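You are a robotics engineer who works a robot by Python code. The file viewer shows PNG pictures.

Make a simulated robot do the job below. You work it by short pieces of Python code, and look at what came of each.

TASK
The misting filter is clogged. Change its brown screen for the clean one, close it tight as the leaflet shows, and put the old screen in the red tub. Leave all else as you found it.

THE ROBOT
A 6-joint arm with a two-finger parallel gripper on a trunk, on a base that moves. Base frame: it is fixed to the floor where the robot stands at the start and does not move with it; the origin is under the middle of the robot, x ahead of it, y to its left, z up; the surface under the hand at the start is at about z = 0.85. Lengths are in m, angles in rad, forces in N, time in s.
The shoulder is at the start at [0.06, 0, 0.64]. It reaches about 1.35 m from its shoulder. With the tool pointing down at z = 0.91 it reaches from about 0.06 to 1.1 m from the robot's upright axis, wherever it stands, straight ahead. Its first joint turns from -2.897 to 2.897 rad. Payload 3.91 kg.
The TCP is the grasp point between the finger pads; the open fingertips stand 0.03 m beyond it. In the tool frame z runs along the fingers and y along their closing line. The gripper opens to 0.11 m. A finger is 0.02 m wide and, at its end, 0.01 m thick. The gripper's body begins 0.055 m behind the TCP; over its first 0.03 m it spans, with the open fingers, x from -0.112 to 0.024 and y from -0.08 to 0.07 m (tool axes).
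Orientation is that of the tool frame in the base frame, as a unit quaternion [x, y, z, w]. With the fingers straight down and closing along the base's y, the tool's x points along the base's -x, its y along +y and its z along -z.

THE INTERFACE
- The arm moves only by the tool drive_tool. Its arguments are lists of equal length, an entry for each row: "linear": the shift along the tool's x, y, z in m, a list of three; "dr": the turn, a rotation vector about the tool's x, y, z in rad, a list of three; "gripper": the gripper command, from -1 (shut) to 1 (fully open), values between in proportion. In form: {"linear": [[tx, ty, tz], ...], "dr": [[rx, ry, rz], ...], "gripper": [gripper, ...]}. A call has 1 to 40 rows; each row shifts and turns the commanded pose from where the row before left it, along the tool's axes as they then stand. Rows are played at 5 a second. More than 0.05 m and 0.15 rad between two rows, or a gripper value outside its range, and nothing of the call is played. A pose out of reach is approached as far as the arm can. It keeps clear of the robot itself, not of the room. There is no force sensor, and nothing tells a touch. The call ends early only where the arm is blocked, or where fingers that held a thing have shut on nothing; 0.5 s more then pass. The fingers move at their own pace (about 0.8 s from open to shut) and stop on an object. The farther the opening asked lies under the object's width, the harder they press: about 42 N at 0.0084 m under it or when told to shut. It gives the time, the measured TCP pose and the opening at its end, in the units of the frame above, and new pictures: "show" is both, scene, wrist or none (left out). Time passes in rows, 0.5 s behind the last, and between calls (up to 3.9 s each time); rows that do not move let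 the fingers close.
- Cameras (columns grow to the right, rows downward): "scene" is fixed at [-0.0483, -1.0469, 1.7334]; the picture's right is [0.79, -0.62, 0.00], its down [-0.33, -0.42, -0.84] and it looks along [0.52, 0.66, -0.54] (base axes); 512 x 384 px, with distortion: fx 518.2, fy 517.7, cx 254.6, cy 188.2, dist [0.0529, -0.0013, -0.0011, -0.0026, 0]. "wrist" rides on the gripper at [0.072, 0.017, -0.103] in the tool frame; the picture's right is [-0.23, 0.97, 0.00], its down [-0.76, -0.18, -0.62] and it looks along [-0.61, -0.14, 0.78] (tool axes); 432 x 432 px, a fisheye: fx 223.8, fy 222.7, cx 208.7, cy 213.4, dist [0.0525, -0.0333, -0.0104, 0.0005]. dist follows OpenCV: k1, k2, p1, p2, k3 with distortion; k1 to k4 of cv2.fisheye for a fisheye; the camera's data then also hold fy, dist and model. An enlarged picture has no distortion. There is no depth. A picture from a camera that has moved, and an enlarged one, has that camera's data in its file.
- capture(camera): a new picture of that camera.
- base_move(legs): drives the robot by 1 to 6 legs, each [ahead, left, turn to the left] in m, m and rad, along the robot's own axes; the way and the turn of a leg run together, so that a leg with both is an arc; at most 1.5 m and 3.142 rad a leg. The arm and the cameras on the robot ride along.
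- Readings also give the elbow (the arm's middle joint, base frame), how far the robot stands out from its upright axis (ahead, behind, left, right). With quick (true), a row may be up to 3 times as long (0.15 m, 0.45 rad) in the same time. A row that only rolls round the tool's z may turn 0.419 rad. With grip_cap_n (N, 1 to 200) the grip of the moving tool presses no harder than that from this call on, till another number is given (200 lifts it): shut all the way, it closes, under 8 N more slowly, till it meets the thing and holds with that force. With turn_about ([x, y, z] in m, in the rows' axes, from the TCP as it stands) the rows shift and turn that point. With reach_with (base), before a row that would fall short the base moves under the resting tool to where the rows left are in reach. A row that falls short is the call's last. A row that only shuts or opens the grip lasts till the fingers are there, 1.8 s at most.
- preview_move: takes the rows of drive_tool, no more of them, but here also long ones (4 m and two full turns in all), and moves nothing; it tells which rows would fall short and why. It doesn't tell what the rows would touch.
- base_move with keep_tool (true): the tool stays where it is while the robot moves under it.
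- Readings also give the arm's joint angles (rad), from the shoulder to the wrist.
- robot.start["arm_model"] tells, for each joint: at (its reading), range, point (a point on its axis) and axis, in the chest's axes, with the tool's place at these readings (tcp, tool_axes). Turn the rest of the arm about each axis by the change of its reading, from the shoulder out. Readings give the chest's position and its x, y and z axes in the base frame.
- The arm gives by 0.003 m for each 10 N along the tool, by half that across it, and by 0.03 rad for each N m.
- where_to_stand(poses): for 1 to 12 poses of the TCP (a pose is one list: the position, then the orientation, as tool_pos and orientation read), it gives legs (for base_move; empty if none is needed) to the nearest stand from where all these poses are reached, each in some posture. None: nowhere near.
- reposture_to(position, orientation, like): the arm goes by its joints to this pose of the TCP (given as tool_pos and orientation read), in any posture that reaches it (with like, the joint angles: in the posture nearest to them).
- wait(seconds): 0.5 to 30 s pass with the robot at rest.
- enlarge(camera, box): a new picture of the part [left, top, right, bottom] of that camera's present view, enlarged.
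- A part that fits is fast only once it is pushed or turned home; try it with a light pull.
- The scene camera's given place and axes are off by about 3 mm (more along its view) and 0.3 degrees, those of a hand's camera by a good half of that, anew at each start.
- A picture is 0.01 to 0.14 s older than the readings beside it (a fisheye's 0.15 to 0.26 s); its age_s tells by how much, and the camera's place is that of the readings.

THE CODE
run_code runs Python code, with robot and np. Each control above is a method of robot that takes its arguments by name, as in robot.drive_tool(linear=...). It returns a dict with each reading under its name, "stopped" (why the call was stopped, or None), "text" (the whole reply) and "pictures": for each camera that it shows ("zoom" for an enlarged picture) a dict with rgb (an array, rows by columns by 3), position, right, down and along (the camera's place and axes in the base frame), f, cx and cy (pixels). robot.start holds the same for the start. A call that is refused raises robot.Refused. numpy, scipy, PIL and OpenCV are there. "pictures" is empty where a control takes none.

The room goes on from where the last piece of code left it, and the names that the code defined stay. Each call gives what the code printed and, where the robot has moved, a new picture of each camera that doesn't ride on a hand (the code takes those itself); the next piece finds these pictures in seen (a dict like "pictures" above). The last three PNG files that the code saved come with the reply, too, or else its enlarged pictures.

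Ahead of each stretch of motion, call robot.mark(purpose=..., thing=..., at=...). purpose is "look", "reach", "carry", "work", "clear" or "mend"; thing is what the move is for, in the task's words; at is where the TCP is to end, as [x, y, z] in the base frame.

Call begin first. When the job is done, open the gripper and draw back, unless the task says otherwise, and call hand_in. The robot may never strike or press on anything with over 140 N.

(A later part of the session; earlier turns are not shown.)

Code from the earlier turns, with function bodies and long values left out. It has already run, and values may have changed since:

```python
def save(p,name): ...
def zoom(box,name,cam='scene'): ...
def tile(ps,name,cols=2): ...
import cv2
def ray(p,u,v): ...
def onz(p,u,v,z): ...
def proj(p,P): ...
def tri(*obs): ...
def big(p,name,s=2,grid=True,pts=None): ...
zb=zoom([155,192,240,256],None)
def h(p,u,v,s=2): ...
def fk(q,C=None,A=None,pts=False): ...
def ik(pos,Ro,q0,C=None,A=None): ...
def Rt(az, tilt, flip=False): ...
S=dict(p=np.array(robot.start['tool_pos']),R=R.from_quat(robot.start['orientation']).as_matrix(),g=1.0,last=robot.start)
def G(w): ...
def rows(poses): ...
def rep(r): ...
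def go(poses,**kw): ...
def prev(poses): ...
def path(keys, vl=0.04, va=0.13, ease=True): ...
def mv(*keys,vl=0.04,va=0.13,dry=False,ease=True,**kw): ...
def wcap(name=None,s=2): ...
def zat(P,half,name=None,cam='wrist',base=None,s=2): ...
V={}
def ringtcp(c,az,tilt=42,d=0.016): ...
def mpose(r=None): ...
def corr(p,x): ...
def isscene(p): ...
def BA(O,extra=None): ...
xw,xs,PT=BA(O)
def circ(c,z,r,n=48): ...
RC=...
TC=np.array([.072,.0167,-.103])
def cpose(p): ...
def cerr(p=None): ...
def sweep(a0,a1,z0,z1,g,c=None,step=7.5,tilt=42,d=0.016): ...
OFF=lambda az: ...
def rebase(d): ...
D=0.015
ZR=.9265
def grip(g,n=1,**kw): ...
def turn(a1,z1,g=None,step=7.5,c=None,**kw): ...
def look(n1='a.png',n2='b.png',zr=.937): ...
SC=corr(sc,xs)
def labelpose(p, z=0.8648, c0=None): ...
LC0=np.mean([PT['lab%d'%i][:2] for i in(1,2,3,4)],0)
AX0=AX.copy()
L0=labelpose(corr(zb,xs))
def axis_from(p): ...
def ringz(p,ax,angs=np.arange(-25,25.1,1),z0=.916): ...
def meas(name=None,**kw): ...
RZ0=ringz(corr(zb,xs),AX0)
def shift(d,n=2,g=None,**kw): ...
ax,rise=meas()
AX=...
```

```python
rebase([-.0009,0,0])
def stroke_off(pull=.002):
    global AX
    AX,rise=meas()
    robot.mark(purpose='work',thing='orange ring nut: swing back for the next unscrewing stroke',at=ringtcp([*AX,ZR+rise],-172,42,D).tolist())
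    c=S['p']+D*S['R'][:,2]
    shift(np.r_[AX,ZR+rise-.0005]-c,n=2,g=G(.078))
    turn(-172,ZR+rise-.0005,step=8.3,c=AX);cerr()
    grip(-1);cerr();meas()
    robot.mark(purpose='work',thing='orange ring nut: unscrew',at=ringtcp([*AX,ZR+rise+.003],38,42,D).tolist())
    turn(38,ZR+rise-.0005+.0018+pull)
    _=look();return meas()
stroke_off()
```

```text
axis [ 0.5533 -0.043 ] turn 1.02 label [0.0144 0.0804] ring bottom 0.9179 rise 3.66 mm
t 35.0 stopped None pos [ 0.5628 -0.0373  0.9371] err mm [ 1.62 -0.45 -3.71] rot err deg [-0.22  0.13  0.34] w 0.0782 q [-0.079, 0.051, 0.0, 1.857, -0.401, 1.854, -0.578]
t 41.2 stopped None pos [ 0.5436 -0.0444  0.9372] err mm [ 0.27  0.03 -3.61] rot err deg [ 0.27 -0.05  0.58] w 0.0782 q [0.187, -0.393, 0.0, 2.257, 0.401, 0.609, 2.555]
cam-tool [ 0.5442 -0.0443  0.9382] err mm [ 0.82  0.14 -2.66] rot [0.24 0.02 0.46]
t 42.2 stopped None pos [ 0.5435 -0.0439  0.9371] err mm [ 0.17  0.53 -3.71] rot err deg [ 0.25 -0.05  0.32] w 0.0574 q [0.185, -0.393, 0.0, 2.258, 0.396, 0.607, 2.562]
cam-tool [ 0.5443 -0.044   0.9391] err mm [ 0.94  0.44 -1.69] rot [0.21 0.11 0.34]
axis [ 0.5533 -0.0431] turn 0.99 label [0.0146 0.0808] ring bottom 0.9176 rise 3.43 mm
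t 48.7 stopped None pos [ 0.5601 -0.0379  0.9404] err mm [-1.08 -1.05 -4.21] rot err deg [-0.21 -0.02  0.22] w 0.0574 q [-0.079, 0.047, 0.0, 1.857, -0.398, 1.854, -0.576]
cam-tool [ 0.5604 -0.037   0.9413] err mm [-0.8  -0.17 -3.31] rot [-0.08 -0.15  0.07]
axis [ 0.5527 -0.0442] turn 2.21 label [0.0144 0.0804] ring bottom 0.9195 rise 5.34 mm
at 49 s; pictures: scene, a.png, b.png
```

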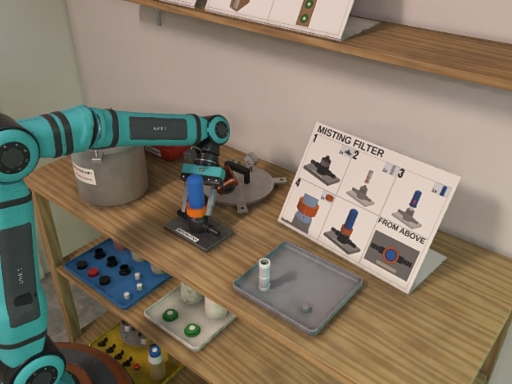

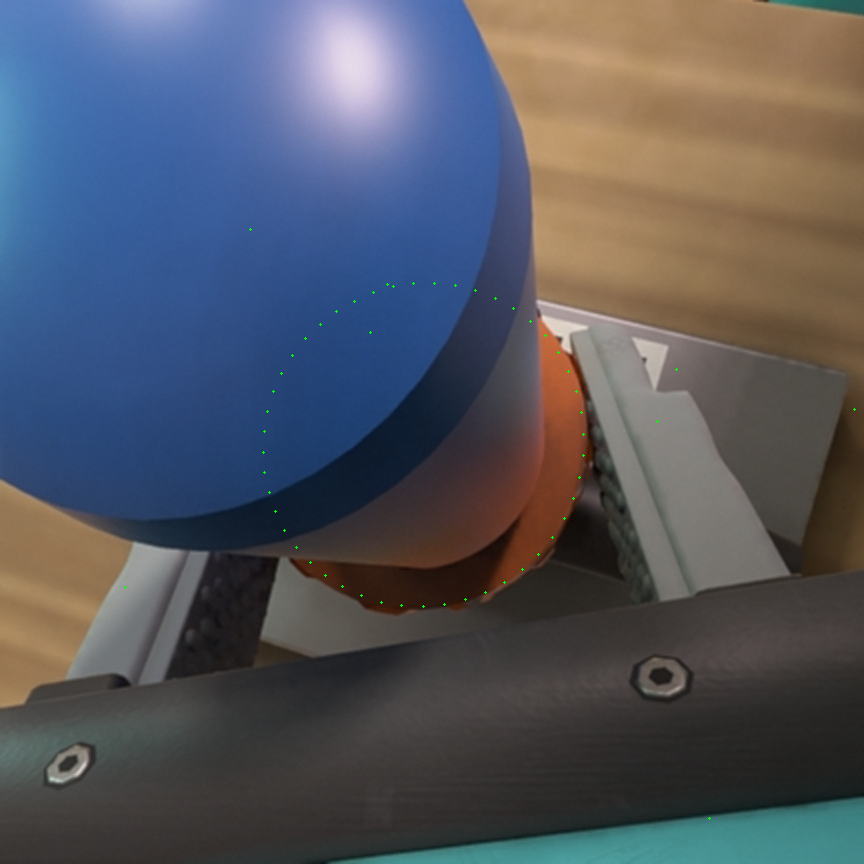

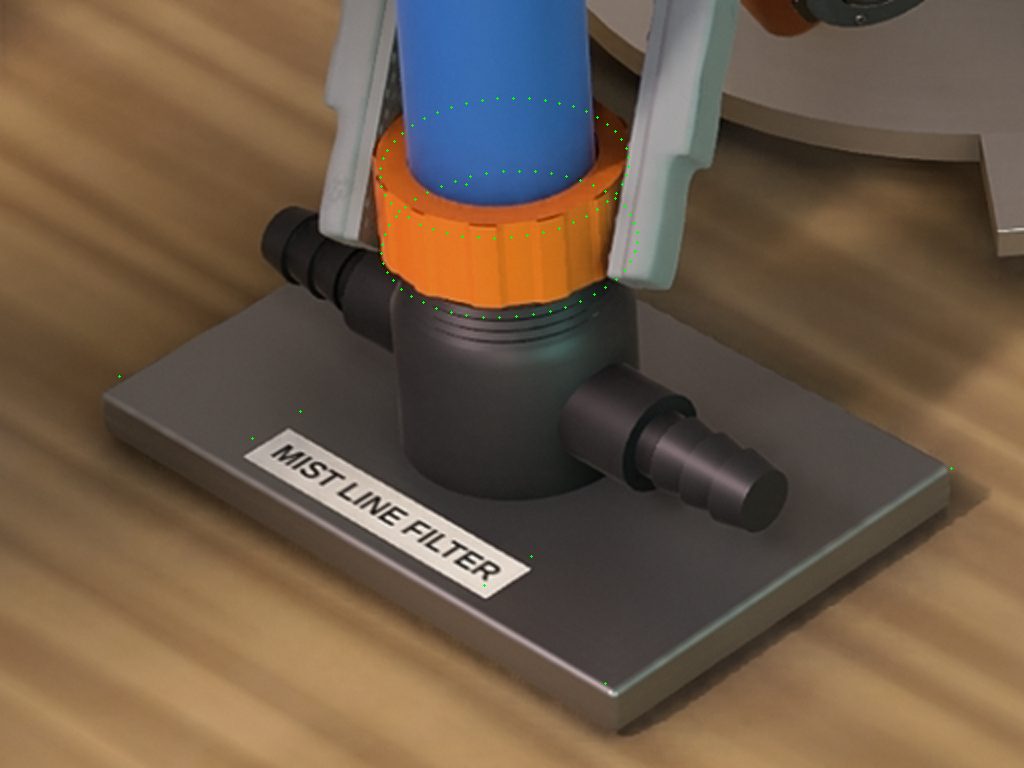

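```python
rebase([.0004,0,-.0025])
def back(a1,z1,c):
    a0=S['k'][3];g=G(.078);c0=S['p']+D*S['R'][:,2]
    ps=sweep(a0,a1,c0[2],z1,g,c=c0[:2],step=8.3,d=D)
    dd=np.r_[np.array(c)-c0[:2],0];ps=[(p+dd*(i+1)/len(ps),r_,g_) for i,(p,r_,g_) in enumerate(ps)]
    r=go([(S['p'],S['R'],g)]+ps);S['k']=[*S['p'],a1,42,g];return r
def stroke_off(pull=.0025):
    global AX
    AX,rise=meas()
    robot.mark(purpose='work',thing='orange ring nut: swing back for the next unscrewing stroke',at=ringtcp([*AX,ZR+rise],-172,42,D).tolist())
    back(-172,ZR+rise-.0005,AX);cerr()
    grip(-1);cerr();meas()
    robot.mark(purpose='work',thing='orange ring nut: unscrew',at=ringtcp([*AX,ZR+rise+.003],38,42,D).tolist())
    turn(38,ZR+rise-.0005+.0018+pull)
    _=look();return meas()
stroke_off()
```

```text
axis [ 0.5527 -0.0442] turn 2.19 label [0.0144 0.0804] ring bottom 0.9195 rise 5.35 mm
t 55.4 stopped None pos [ 0.5414 -0.0472  0.9421] err mm [-1.33 -1.56 -0.4 ] rot err deg [0.24 0.06 0.33] w 0.0785 q [0.19, -0.398, 0.0, 2.253, 0.394, 0.62, 2.566]
cam-tool [ 0.5415 -0.0455  0.9436] err mm [-1.21  0.18  1.07] rot [0.33 0.08 0.16]
t 56.3 stopped None pos [ 0.5413 -0.047   0.9421] err mm [-1.43 -1.36 -0.4 ] rot err deg [ 0.18 -0.05  0.18] w 0.0575 q [0.188, -0.4, 0.0, 2.255, 0.393, 0.616, 2.566]
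cam-tool [ 0.5416 -0.0453  0.9437] err mm [-1.14  0.38  1.25] rot [ 0.14 -0.11  0.28]
axis [ 0.5527 -0.0443] turn 2.19 label [0.0145 0.0807] ring bottom 0.9194 rise 5.18 mm
t 62.8 stopped None pos [ 0.5593 -0.038   0.9478] err mm [-1.28  0.06  1.  ] rot err deg [ 0.19  0.45 -0.01] w 0.0575 q [-0.077, 0.045, 0.0, 1.845, -0.398, 1.874, -0.586]
cam-tool [ 0.56   -0.0362  0.9487] err mm [-0.55  1.84  1.89] rot [ 0.01  0.41 -0.01]
axis [ 0.55   -0.0438] turn 2.80 label [0.0144 0.0804] ring bottom 0.9252 rise 10.99 mm
at 63 s; pictures: scene, a.png, b.png
```

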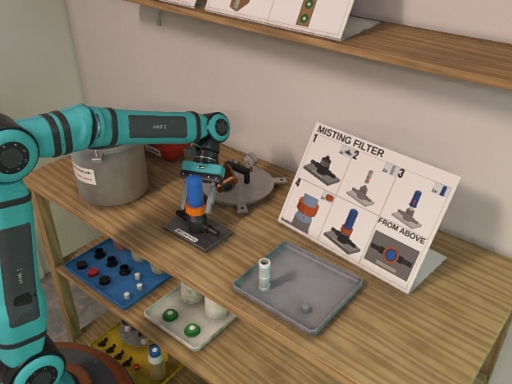

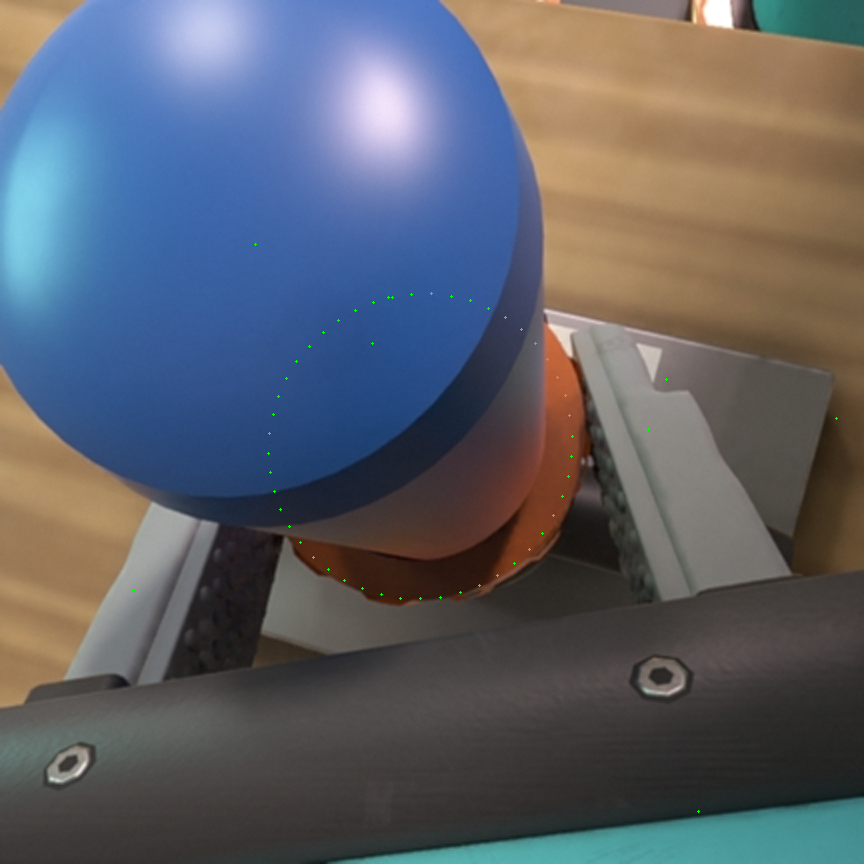

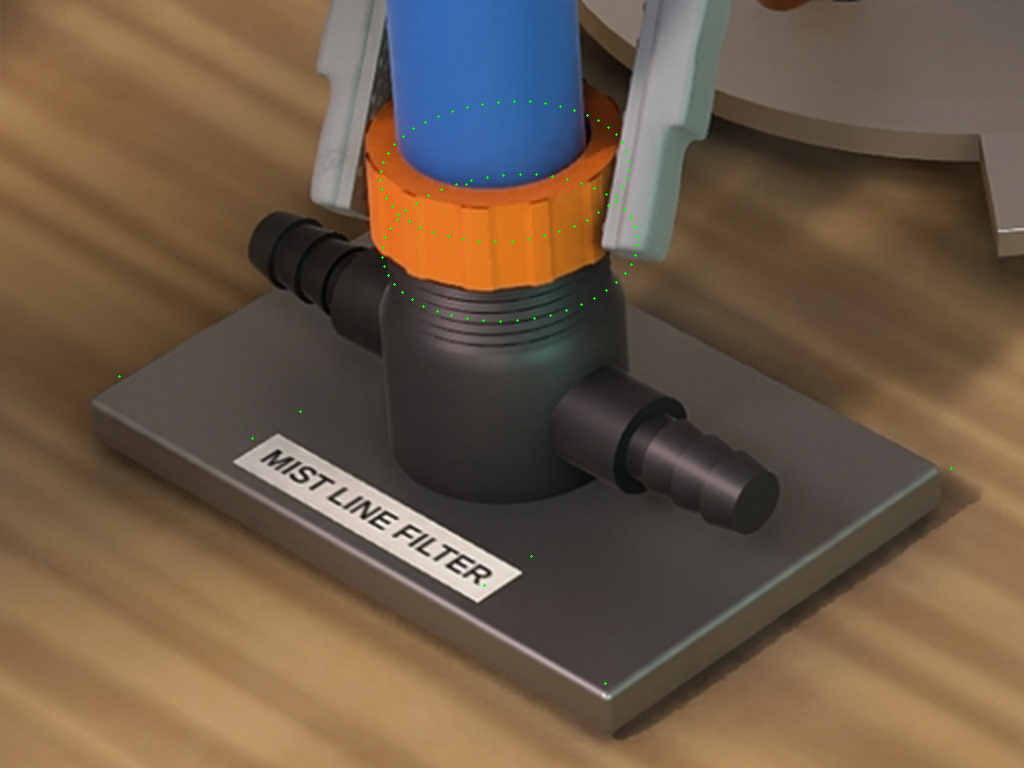

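```python
AX,rise=meas()
rebase([-.0009,.0002,.001])
ZB=.995
robot.mark(purpose='clear',thing='orange ring nut: let it rest loose on the bowl',at=(S['p']+[0,0,-.004]).tolist())
p0=S['p'].copy()
r=go([(p0+[0,0,-.002],S['R'],-1),(p0+[0,0,-.004],S['R'],-1),(p0+[0,0,-.004],S['R'],G(.08))]);S['k']=[*S['p'],38,42,G(.08)]
print(r['text']);cerr();meas('b.png')
keys=[[*ringtcp([*AX,.972],36,40,D),36,40,G(.08)],[*ringtcp([*AX,.98],20,21,D),20,21,G(.08)],[*AX,ZB,0,0,G(.07)]]
mv(*keys,dry=True,vl=.025)
for pp,RR,g in path([S['k'],*keys],.025):
    B=np.vstack([circ(AX,z,.021) for z in np.arange(.95,1.0301,.004)]);b=(B-pp)@RR
    dist=np.hypot(np.maximum(b[:,0]-.024,0),np.maximum(b[:,2]+.055,0));print(round(dist.min(),4),end=' ')
```

```text
axis [ 0.55   -0.0438] turn 2.79 label [0.0144 0.0804] ring bottom 0.9252 rise 10.99 mm
t 63.9 stopped None pos [ 0.559  -0.0393  0.9431] err mm [-0.68 -1.44 -0.7 ] rot err deg [-0.18  0.1   0.07] w 0.0797 q [-0.077, 0.045, 0.0, 1.854, -0.401, 1.862, -0.579]
time_s: 63.9
tool_pos: [0.559, -0.0393, 0.9431]
orientation: [-0.304, 0.882, -0.118, -0.34]
grip_width: 0.0797
joint angles: [-0.077, 0.045, 0.0, 1.854, -0.401, 1.862, -0.579]
elbow: [0.1336, 0.0042, 1.2297]
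joints allow a turn about the tool's z of: [3.142, -2.094]
robot x, y, heading: [0.0002, -0.0013, 0.001]
stands out: [0.728, 0.305, 0.305, 0.305]
chest position: [0.0612, 0.0006, 0.6397]
chest axes: [[1.0, -0.0001, -0.0032], [0.0001, 1.0, -0.0001], [0.0032, 0.0001, 1.0]]
cam-tool [ 0.5591 -0.0383  0.9455] err mm [-0.53 -0.42  1.68] rot [-0.24  0.11  0.11]
axis [ 0.55   -0.0438] turn 2.80 label [0.0144 0.0804] ring bottom 0.9204 rise 6.21 mm
11
every row is in reach
0.0089 0.0076 0.0139 0.0149 0.0154 0.0158 0.0162 0.0169 0.0181 0.0193 0.02
at 64 s; pictures: scene, b.png
```

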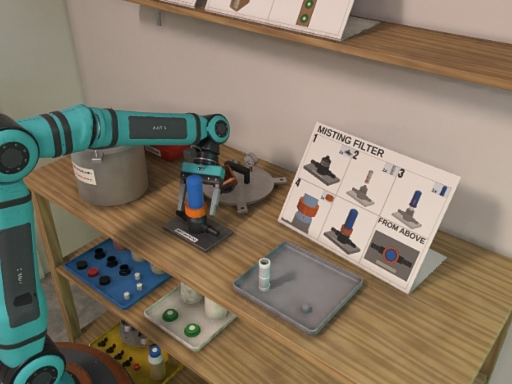

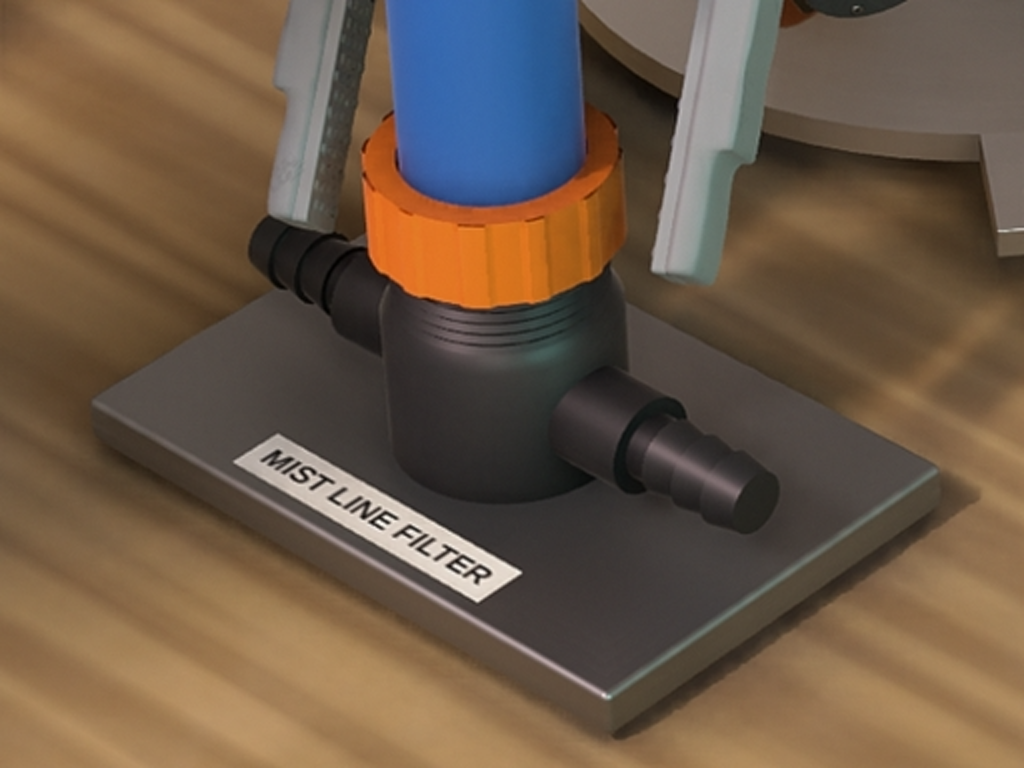

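```python
robot.mark(purpose='reach',thing='blue bowl of the misting filter',at=[*AX,ZB])
mv(*keys,vl=.025);cerr()
def tview(p):
    q=dict(p);q['position']=TC.copy();q['right'],q['down'],q['along']=RC.T;return corr(q,xw)
def cview(p,pos=None,Ro=None):
    pos=S['p'] if pos is None else pos;Ro=S['R'] if Ro is None else Ro
    q=tview(p);q['position']=pos+Ro@q['position']
    for k in('right','down','along'):q[k]=Ro@q[k]
    return q
M=np.vstack([circ(AX,.943,.028),circ(AX,.921,.029),circ(AX,1.018,.021),circ(AX,1.026,.0195),circ(AX,.98,.021)])
p=zat([*AX,.975],110);big(cview(p),'a.png',pts=M)
print(axis_from(cview(zat([*LC0,.865],50))))
big(corr(zoom([150,160,250,235],None),xs),'b.png',pts=np.vstack([M,S['p']+np.array([[x,y,.0275] for x in(-.01,.01) for y in(-.035,.035)])@S['R'].T]))
```

```text
t 66.6 stopped None pos [ 0.5489 -0.0453  0.9952] err mm [-1.09 -1.52  0.2 ] rot err deg [-0.11  0.34  0.23] w 0.0716 q [0.091, -0.176, 0.0, 1.885, -0.003, 1.436, -0.094]
cam-tool [ 0.5485 -0.0434  0.9948] err mm [-1.51  0.37 -0.2 ] rot [-0.07  0.33  0.25]
(array([ 0.5547, -0.043 ]), np.float64(1.5882597685635091), array([0.0142, 0.0798]))
at 67 s; pictures: scene, a.png, b.png
```

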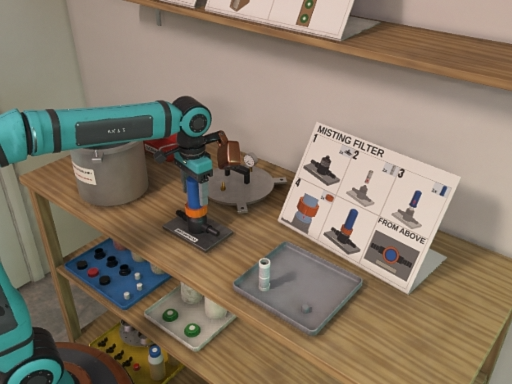

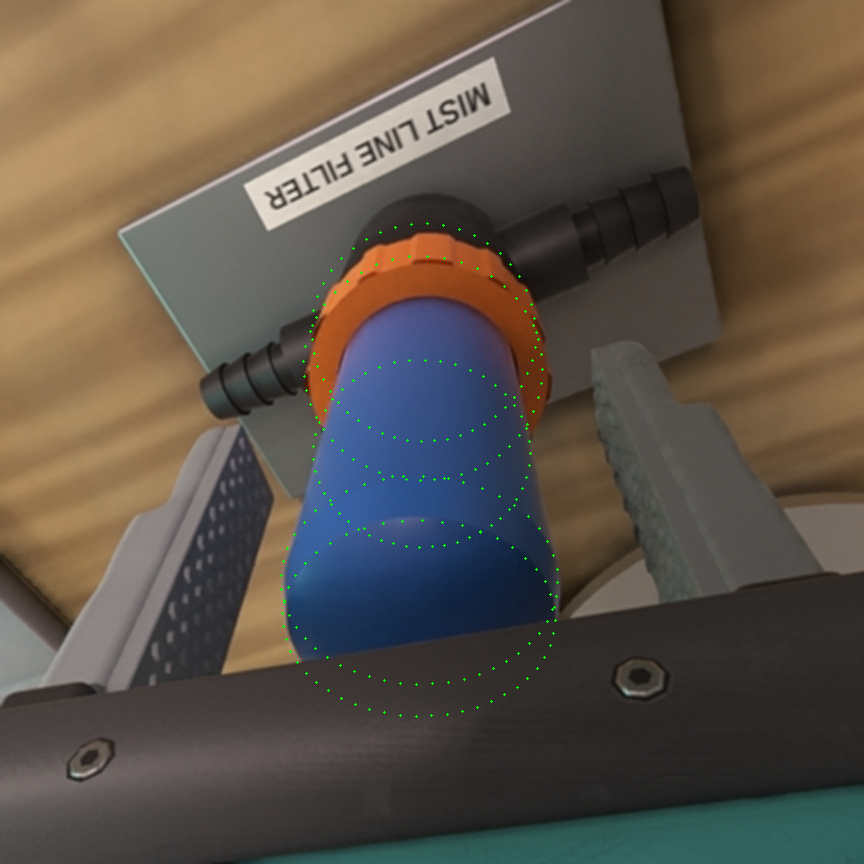

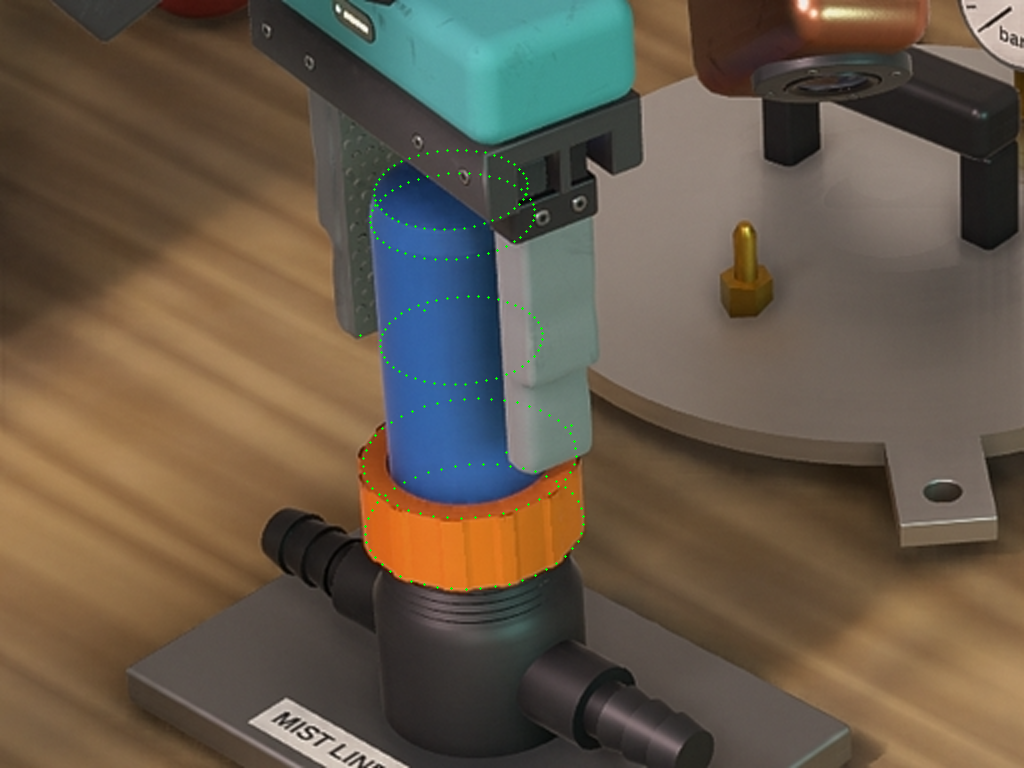

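```python
grip(-1,grip_cap_n=30);cerr()
REFB=dict(cmd=S['p'].copy(),pic=zoom([100,85,320,305],None,'wrist'),lab=labelpose(cview(zat([*LC0,.865],50))),sc=zoom([150,160,250,235],None))
meas()
robot.mark(purpose='carry',thing='blue bowl with its ring nut: lift off and stand on the tray',at=[0.64,-0.30,0.92])
mv([*AX,ZB+.014,0,0,-1],vl=.005);cerr()
meas('a.png');big(zoom([100,85,320,305],None,'wrist'),'b.png')
```

```text
t 68.3 stopped None pos [ 0.5488 -0.0449  0.9951] err mm [-1.19 -1.12  0.1 ] rot err deg [-0.11  0.23  0.23] w 0.0407 q [0.089, -0.178, 0.0, 1.887, -0.003, 1.435, -0.094]
cam-tool [ 0.5497 -0.0444  0.995 ] err mm [-0.32 -0.63  0.04] rot [-0.19  0.26  0.11]
axis [ 0.55   -0.0437] turn 2.81 label [0.0144 0.0806] ring bottom 0.9204 rise 6.19 mm
t 69.7 stopped None pos [ 0.5497 -0.0435  1.0089] err mm [-0.29  0.28 -0.1 ] rot err deg [-0.23  0.23  0.23] w 0.0407 q [0.087, -0.178, 0.0, 1.862, -0.005, 1.459, -0.091]
cam-tool [ 0.5501 -0.0422  1.0102] err mm [0.15 1.55 1.23] rot [-0.34  0.14  0.31]
axis [ 0.55   -0.0437] turn 2.81 label [0.0144 0.0805] ring bottom 0.9287 rise 14.50 mm
at 70 s; pictures: scene, a.png, b.png
```

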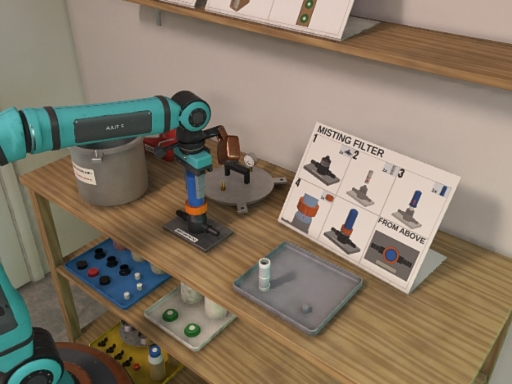

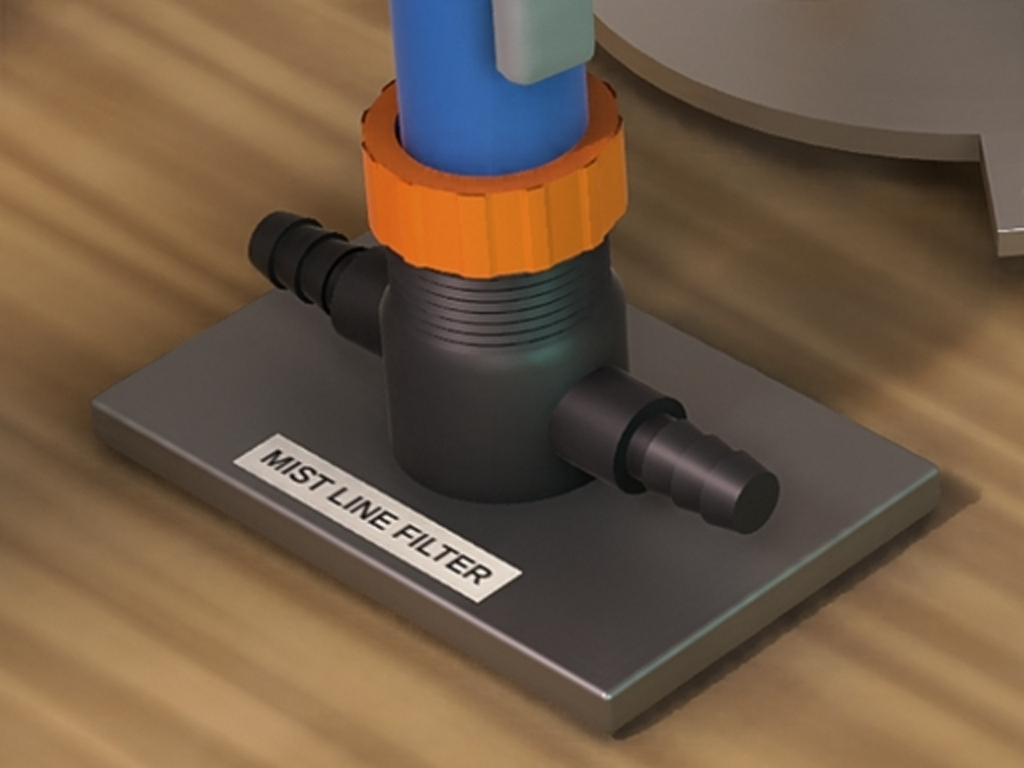

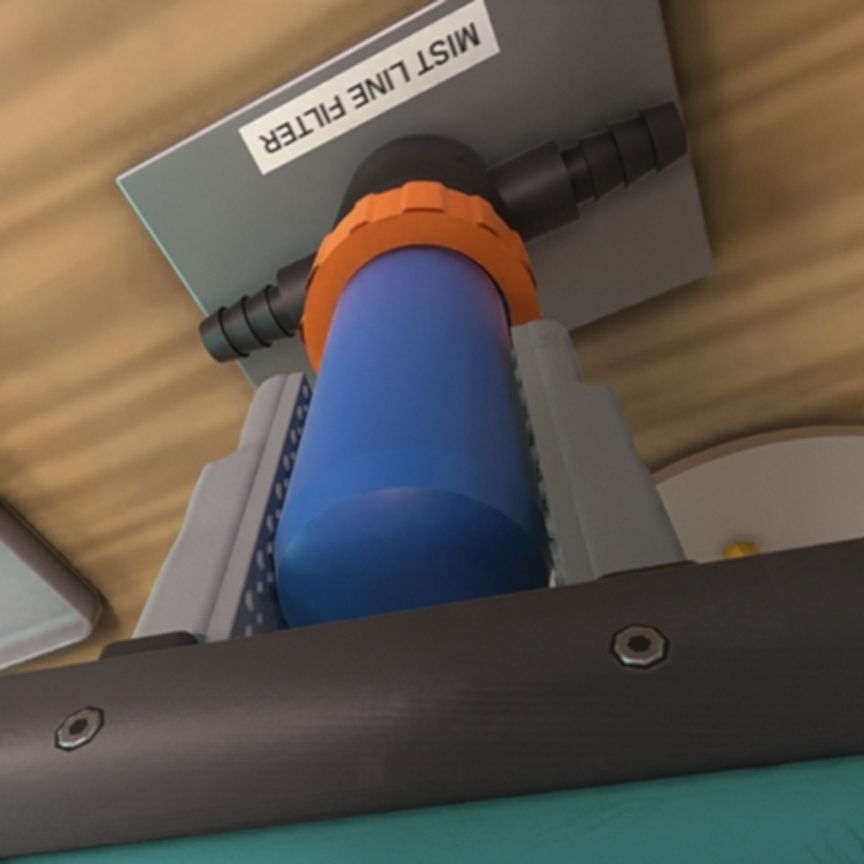

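```python
mv([*AX,1.117,0,0,-1],vl=.016);cerr()
pS=corr(zoom([150,150,250,235],None),xs);big(pS,'a.png')
w3=wcap('b.png');W3=corr(w3,xw)
a=onz(*h(SC,320,240),.85);b=onz(*h(SC,585,345),.85);print('back edge',a,b,onz(*h(SC,880,462),.85),onz(*h(SC,1020,515),.85))
n=np.array([np.cos(.17),np.sin(.17),0])
for uv in[(318,50),(1020,107),(800,52)]:
    o,d=ray(*h(SC,*uv));print(uv,o+d*((a-o)@n)/(d@n))
for z in(1.25,1.3,1.35):print([onz(*h(SC,*uv),z) for uv in[(300,3),(600,72),(1020,158)]])
big(corr(zat([.6,-.35,.87],60,base=w3),xw),'c.png');
```

```text
t 72.1 stopped None pos [ 0.5506 -0.0442  1.1164] err mm [ 0.61 -0.42 -0.6 ] rot err deg [-0.23  0.34  0.23] w 0.0407 q [0.086, -0.166, 0.0, 1.655, -0.005, 1.655, -0.091]
cam-tool [ 0.5504 -0.0428  1.1165] err mm [ 0.42  1.02 -0.5 ] rot [-0.3   0.31  0.23]
back edge [0.8357 0.6685 0.85  ] [0.977  0.0371 0.85  ] [ 1.0863 -0.4586  0.85  ] [ 1.1308 -0.6379  0.85  ]
(318, 50) [0.8449 0.6149 1.2311]
(1020, 107) [ 1.0426 -0.5364  1.3825]
(800, 52) [ 0.9993 -0.2842  1.3946]
[array([0.9499, 0.8641, 1.25  ]), array([1.1047, 0.1683, 1.25  ]), array([ 1.2629, -0.4507,  1.25  ])]
[array([0.8469, 0.6664, 1.3   ]), array([0.9857, 0.0425, 1.3   ]), array([ 1.1275, -0.5125,  1.3   ])]
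[array([0.7438, 0.4687, 1.35  ]), array([ 0.8666, -0.0832,  1.35  ]), array([ 0.9921, -0.5743,  1.35  ])]
at 72 s; pictures: scene, a.png, b.png, c.png
```

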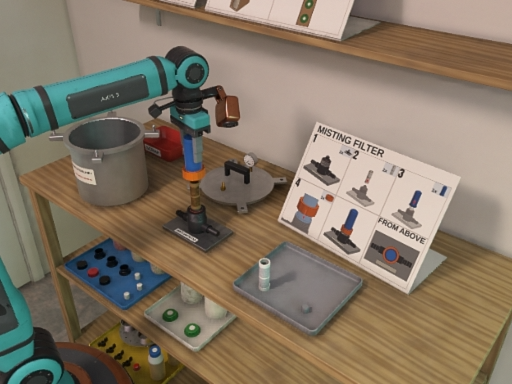

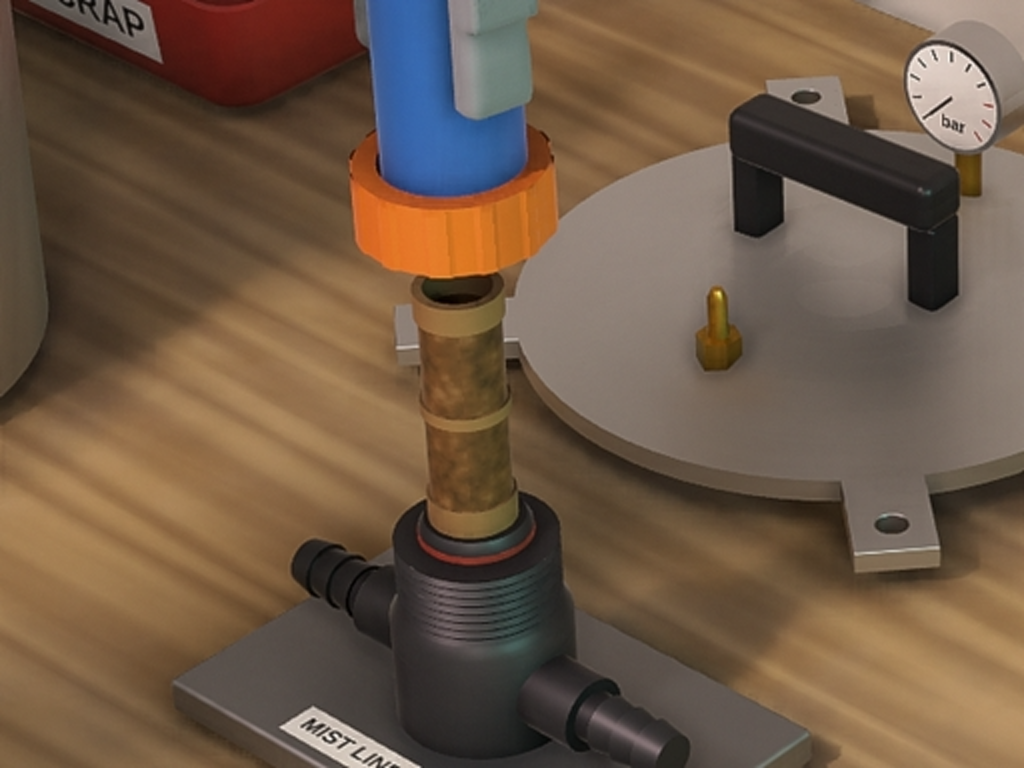

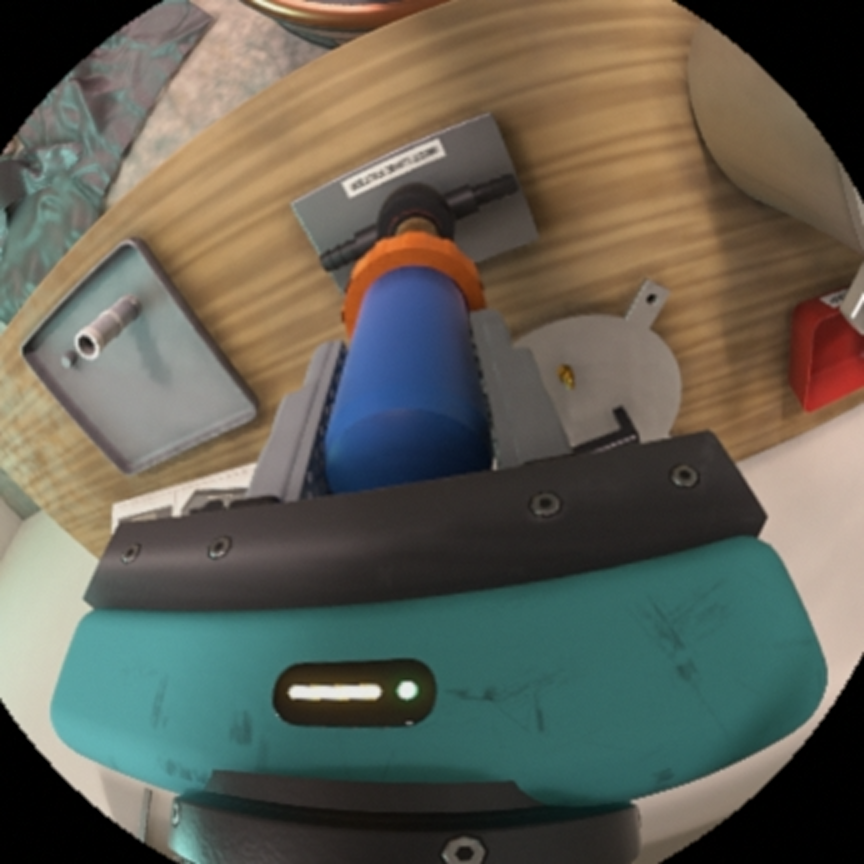

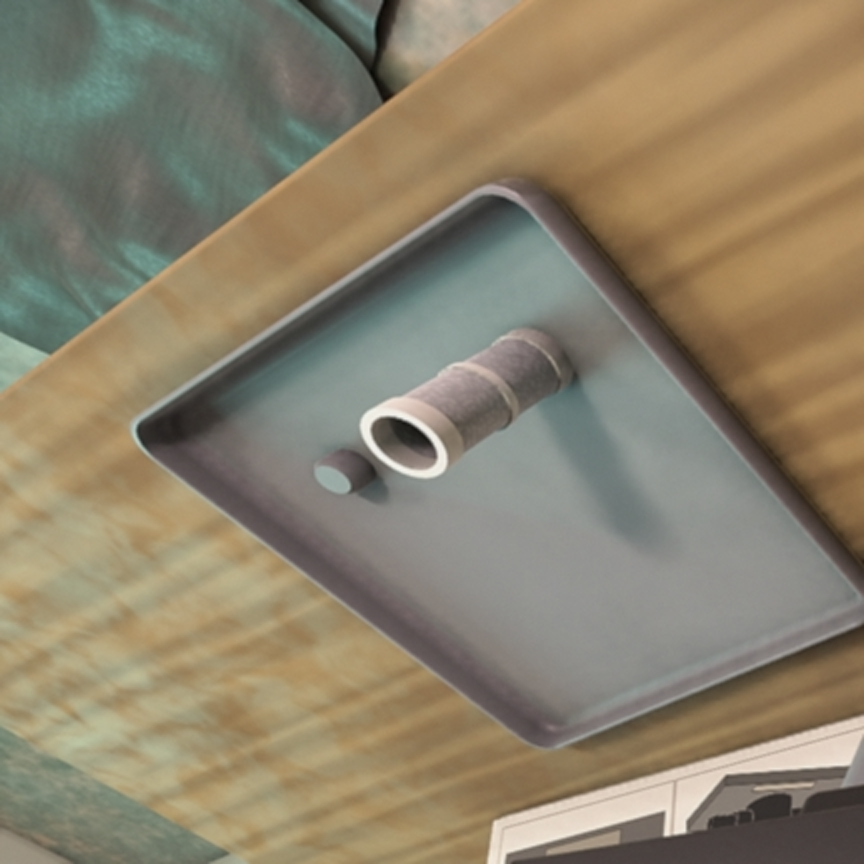

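```python
zt=corr(zat([.6,-.35,.87],60,base=w3),xw)
zc=corr(zoom([240,252,325,316],None),xs)
zh=corr(zoom([155,176,240,240],None),xs)
big(zh,'a.png',pts=np.vstack([circ(AX,.930,.0245),circ(AX,.937,.0133,24),circ(AX,1.016,.0133,24),circ(AX,1.016,.010,24)]))
big(zc,'b.png');
```

```text
at 72 s; pictures: a.png, b.png
```

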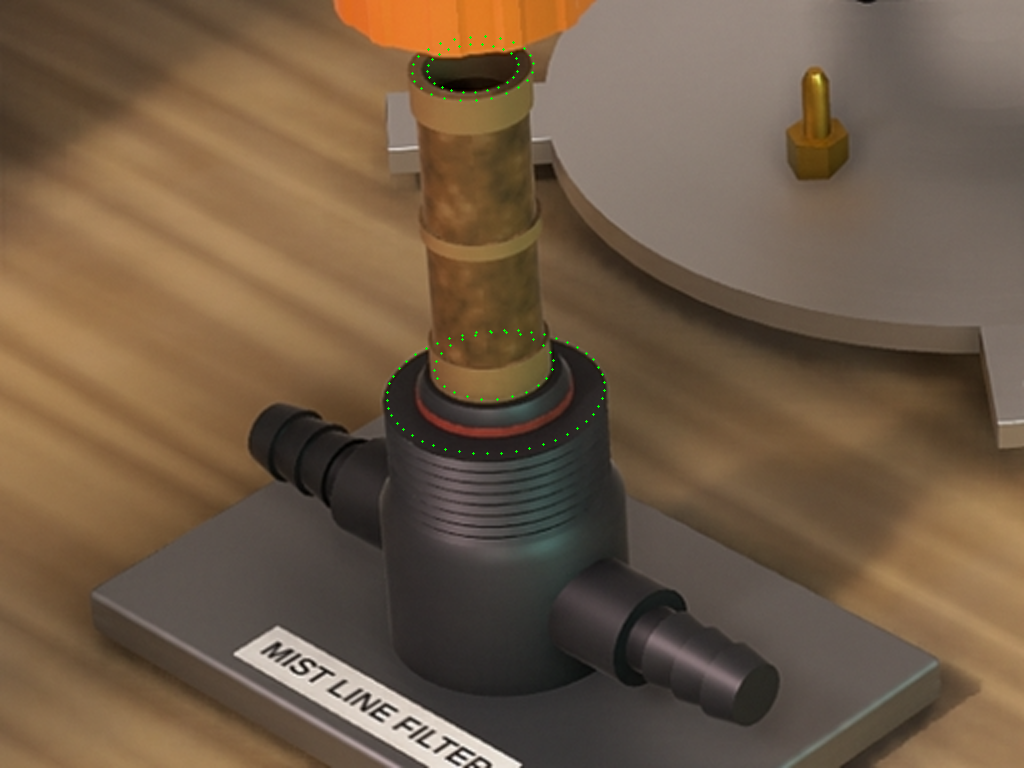

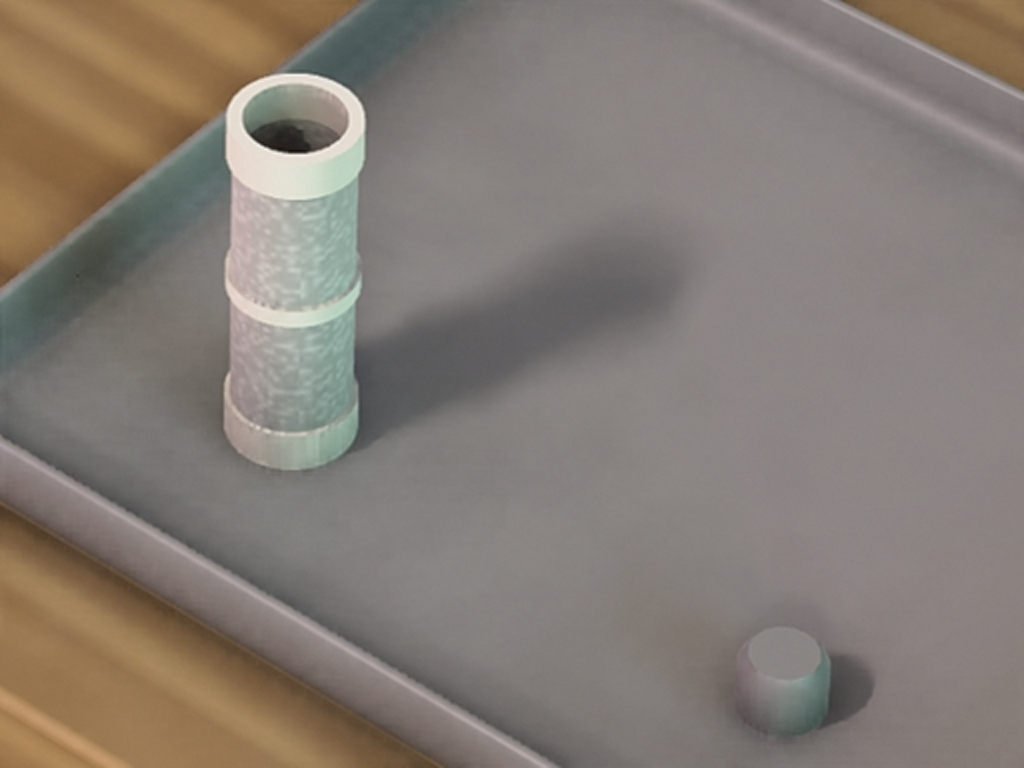

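```python
print('clean top',tri(h(zc,296,118),h(zt,404,442)))
print('peg top',tri(h(zc,784,653),h(zt,333,479)))
for z in(.851,.853,.855):print(onz(*h(zc,291,424),z),onz(*h(zc,296,118),z+.08),onz(*h(zc,782,705),z))
BP=np.array([.650,-.305])
robot.mark(purpose='carry',thing='blue bowl with its ring nut: stand on the tray',at=[*BP,0.919])
mv([.575,-.11,1.112,0,0,-1],[.645,-.29,1.01,0,0,-1],[*BP,.94,0,0,-1],vl=.035);cerr()
pS=corr(zat([*BP,.90],50,cam='scene'),xs);big(pS,'a.png',pts=np.vstack([circ(BP,.853,.029),circ(BP,.94-.080,.029)]))
w4=wcap('b.png');
```

```text
clean top (array([ 0.5533, -0.3321,  0.9335]), [5.0881863850045495e-05, 5.088186385045569e-05])
peg top (array([ 0.5787, -0.4496,  0.866 ]), [0.00019875863046273478, 0.00019875863046283032])
[ 0.5545 -0.3307  0.851 ] [ 0.5551 -0.3299  0.931 ] [ 0.5795 -0.4491  0.851 ]
[ 0.5531 -0.3323  0.853 ] [ 0.5536 -0.3317  0.933 ] [ 0.5781 -0.4504  0.853 ]
[ 0.5517 -0.3339  0.855 ] [ 0.5521 -0.3335  0.935 ] [ 0.5767 -0.4518  0.855 ]
t 75.7 stopped None pos [ 0.6512 -0.3066  0.9396] err mm [ 1.2 -1.6 -0.4] rot err deg [-0.23  0.23  0.23] w 0.0407 q [0.478, 0.12, 0.0, 1.67, -0.005, 1.347, -0.482]
cam-tool [ 0.6508 -0.3052  0.9417] err mm [ 0.82 -0.23  1.67] rot [-0.4   0.19  0.23]
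at 76 s; pictures: scene, a.png, b.png
```

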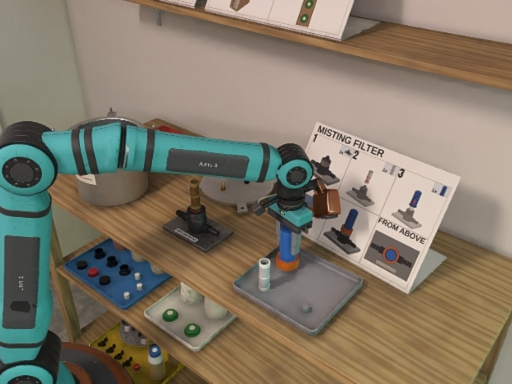

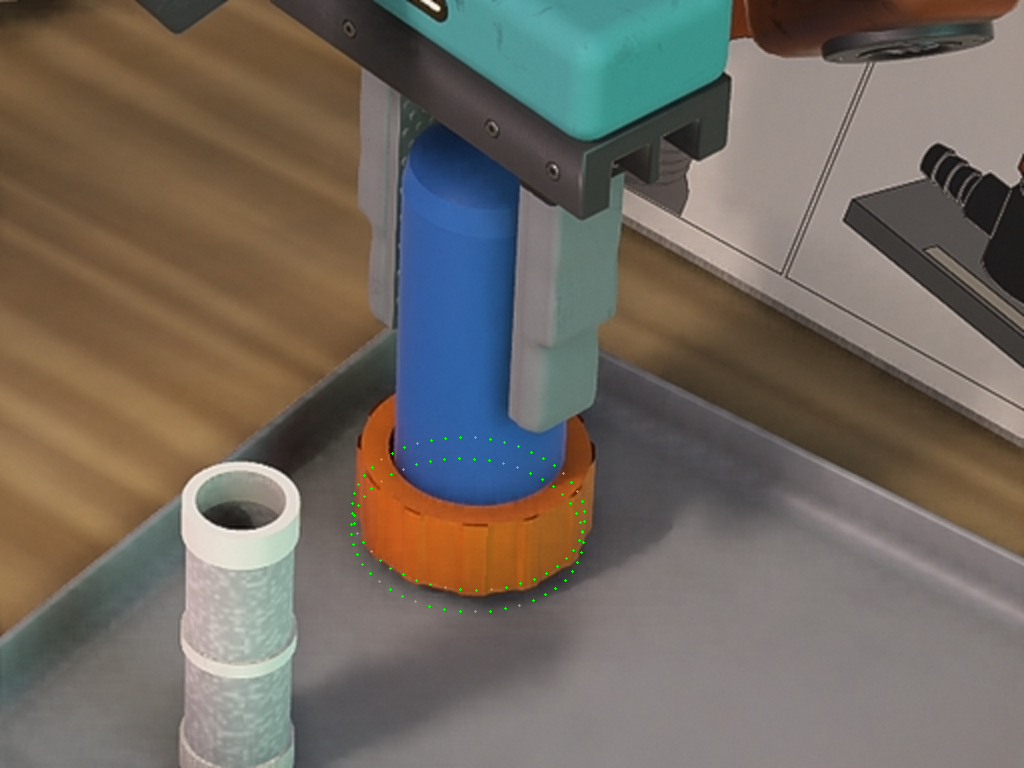

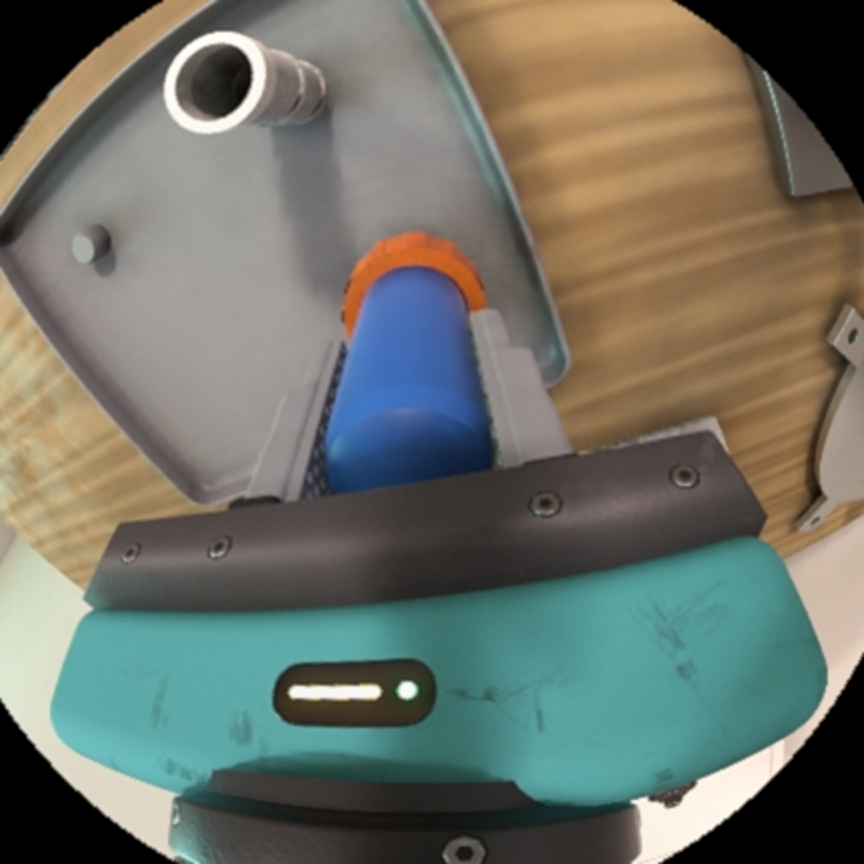

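```python
V['peg4']=corr(zat([.5785,-.45,.86],36,base=w4),xw);V['cl4']=corr(zat([.5533,-.332,.92],50,base=w4),xw)
mv([*BP,.918,0,0,-1],vl=.008);cerr()
pa=zoom([100,85,320,305],None,'wrist')
robot.mark(purpose='clear',thing='blue bowl',at=[*BP,1.0])
grip(G(.066));cerr()
pb=zoom([100,85,320,305],None,'wrist')
tile([REFB['pic'],pa,pb],'a.png',3)
ZS_=.997
robot.mark(purpose='reach',thing='brown screen',at=[*AX,ZS_])
mv([*BP,.99,0,0,G(.066)],[.60,-.18,1.062,0,0,G(.06)],[*AX,1.062,0,0,G(.055)],vl=.035);cerr()
M=np.vstack([circ(AX,.930,.0245),circ(AX,.936,.0135,24),circ(AX,1.016,.0135,24),circ(AX,1.016,.010,24)])
p5=zoom([150,70,270,190],None,'wrist');big(cview(p5),'b.png',pts=M)
big(corr(zat([*BP,.90],50,cam='scene'),xs),'c.png',pts=np.vstack([circ(BP,.853,.029),circ(BP,.949,.0195)]));
```

```text
t 77.3 stopped None pos [ 0.6508 -0.305   0.9209] err mm [0.8 0.  2.9] rot err deg [-0.11  0.23  0.23] w 0.0407 q [0.476, 0.126, 0.0, 1.7, -0.005, 1.314, -0.478]
cam-tool [ 0.6506 -0.3049  0.9219] err mm [0.63 0.13 3.89] rot [-0.31  0.24  0.23]
t 77.8 stopped None pos [ 0.6507 -0.3063  0.9181] err mm [ 0.7 -1.3  0.1] rot err deg [-0.11  0.23  0.11] w 0.0659 q [0.476, 0.127, 0.0, 1.703, -0.003, 1.311, -0.48]
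cam-tool [ 0.6521 -0.3038  0.9179] err mm [ 2.13  1.2  -0.06] rot [-0.16  0.24  0.23]
t 81.6 stopped None pos [ 0.5501 -0.0448  1.0626] err mm [ 0.11 -1.02  0.6 ] rot err deg [-0.23  0.34  0.11] w 0.0573 q [0.089, -0.175, 0.0, 1.761, -0.005, 1.557, -0.093]
cam-tool [ 0.5509 -0.0437  1.0642] err mm [0.89 0.08 2.24] rot [-0.26  0.27  0.21]
at 82 s; pictures: scene, a.png, b.png, c.png
```

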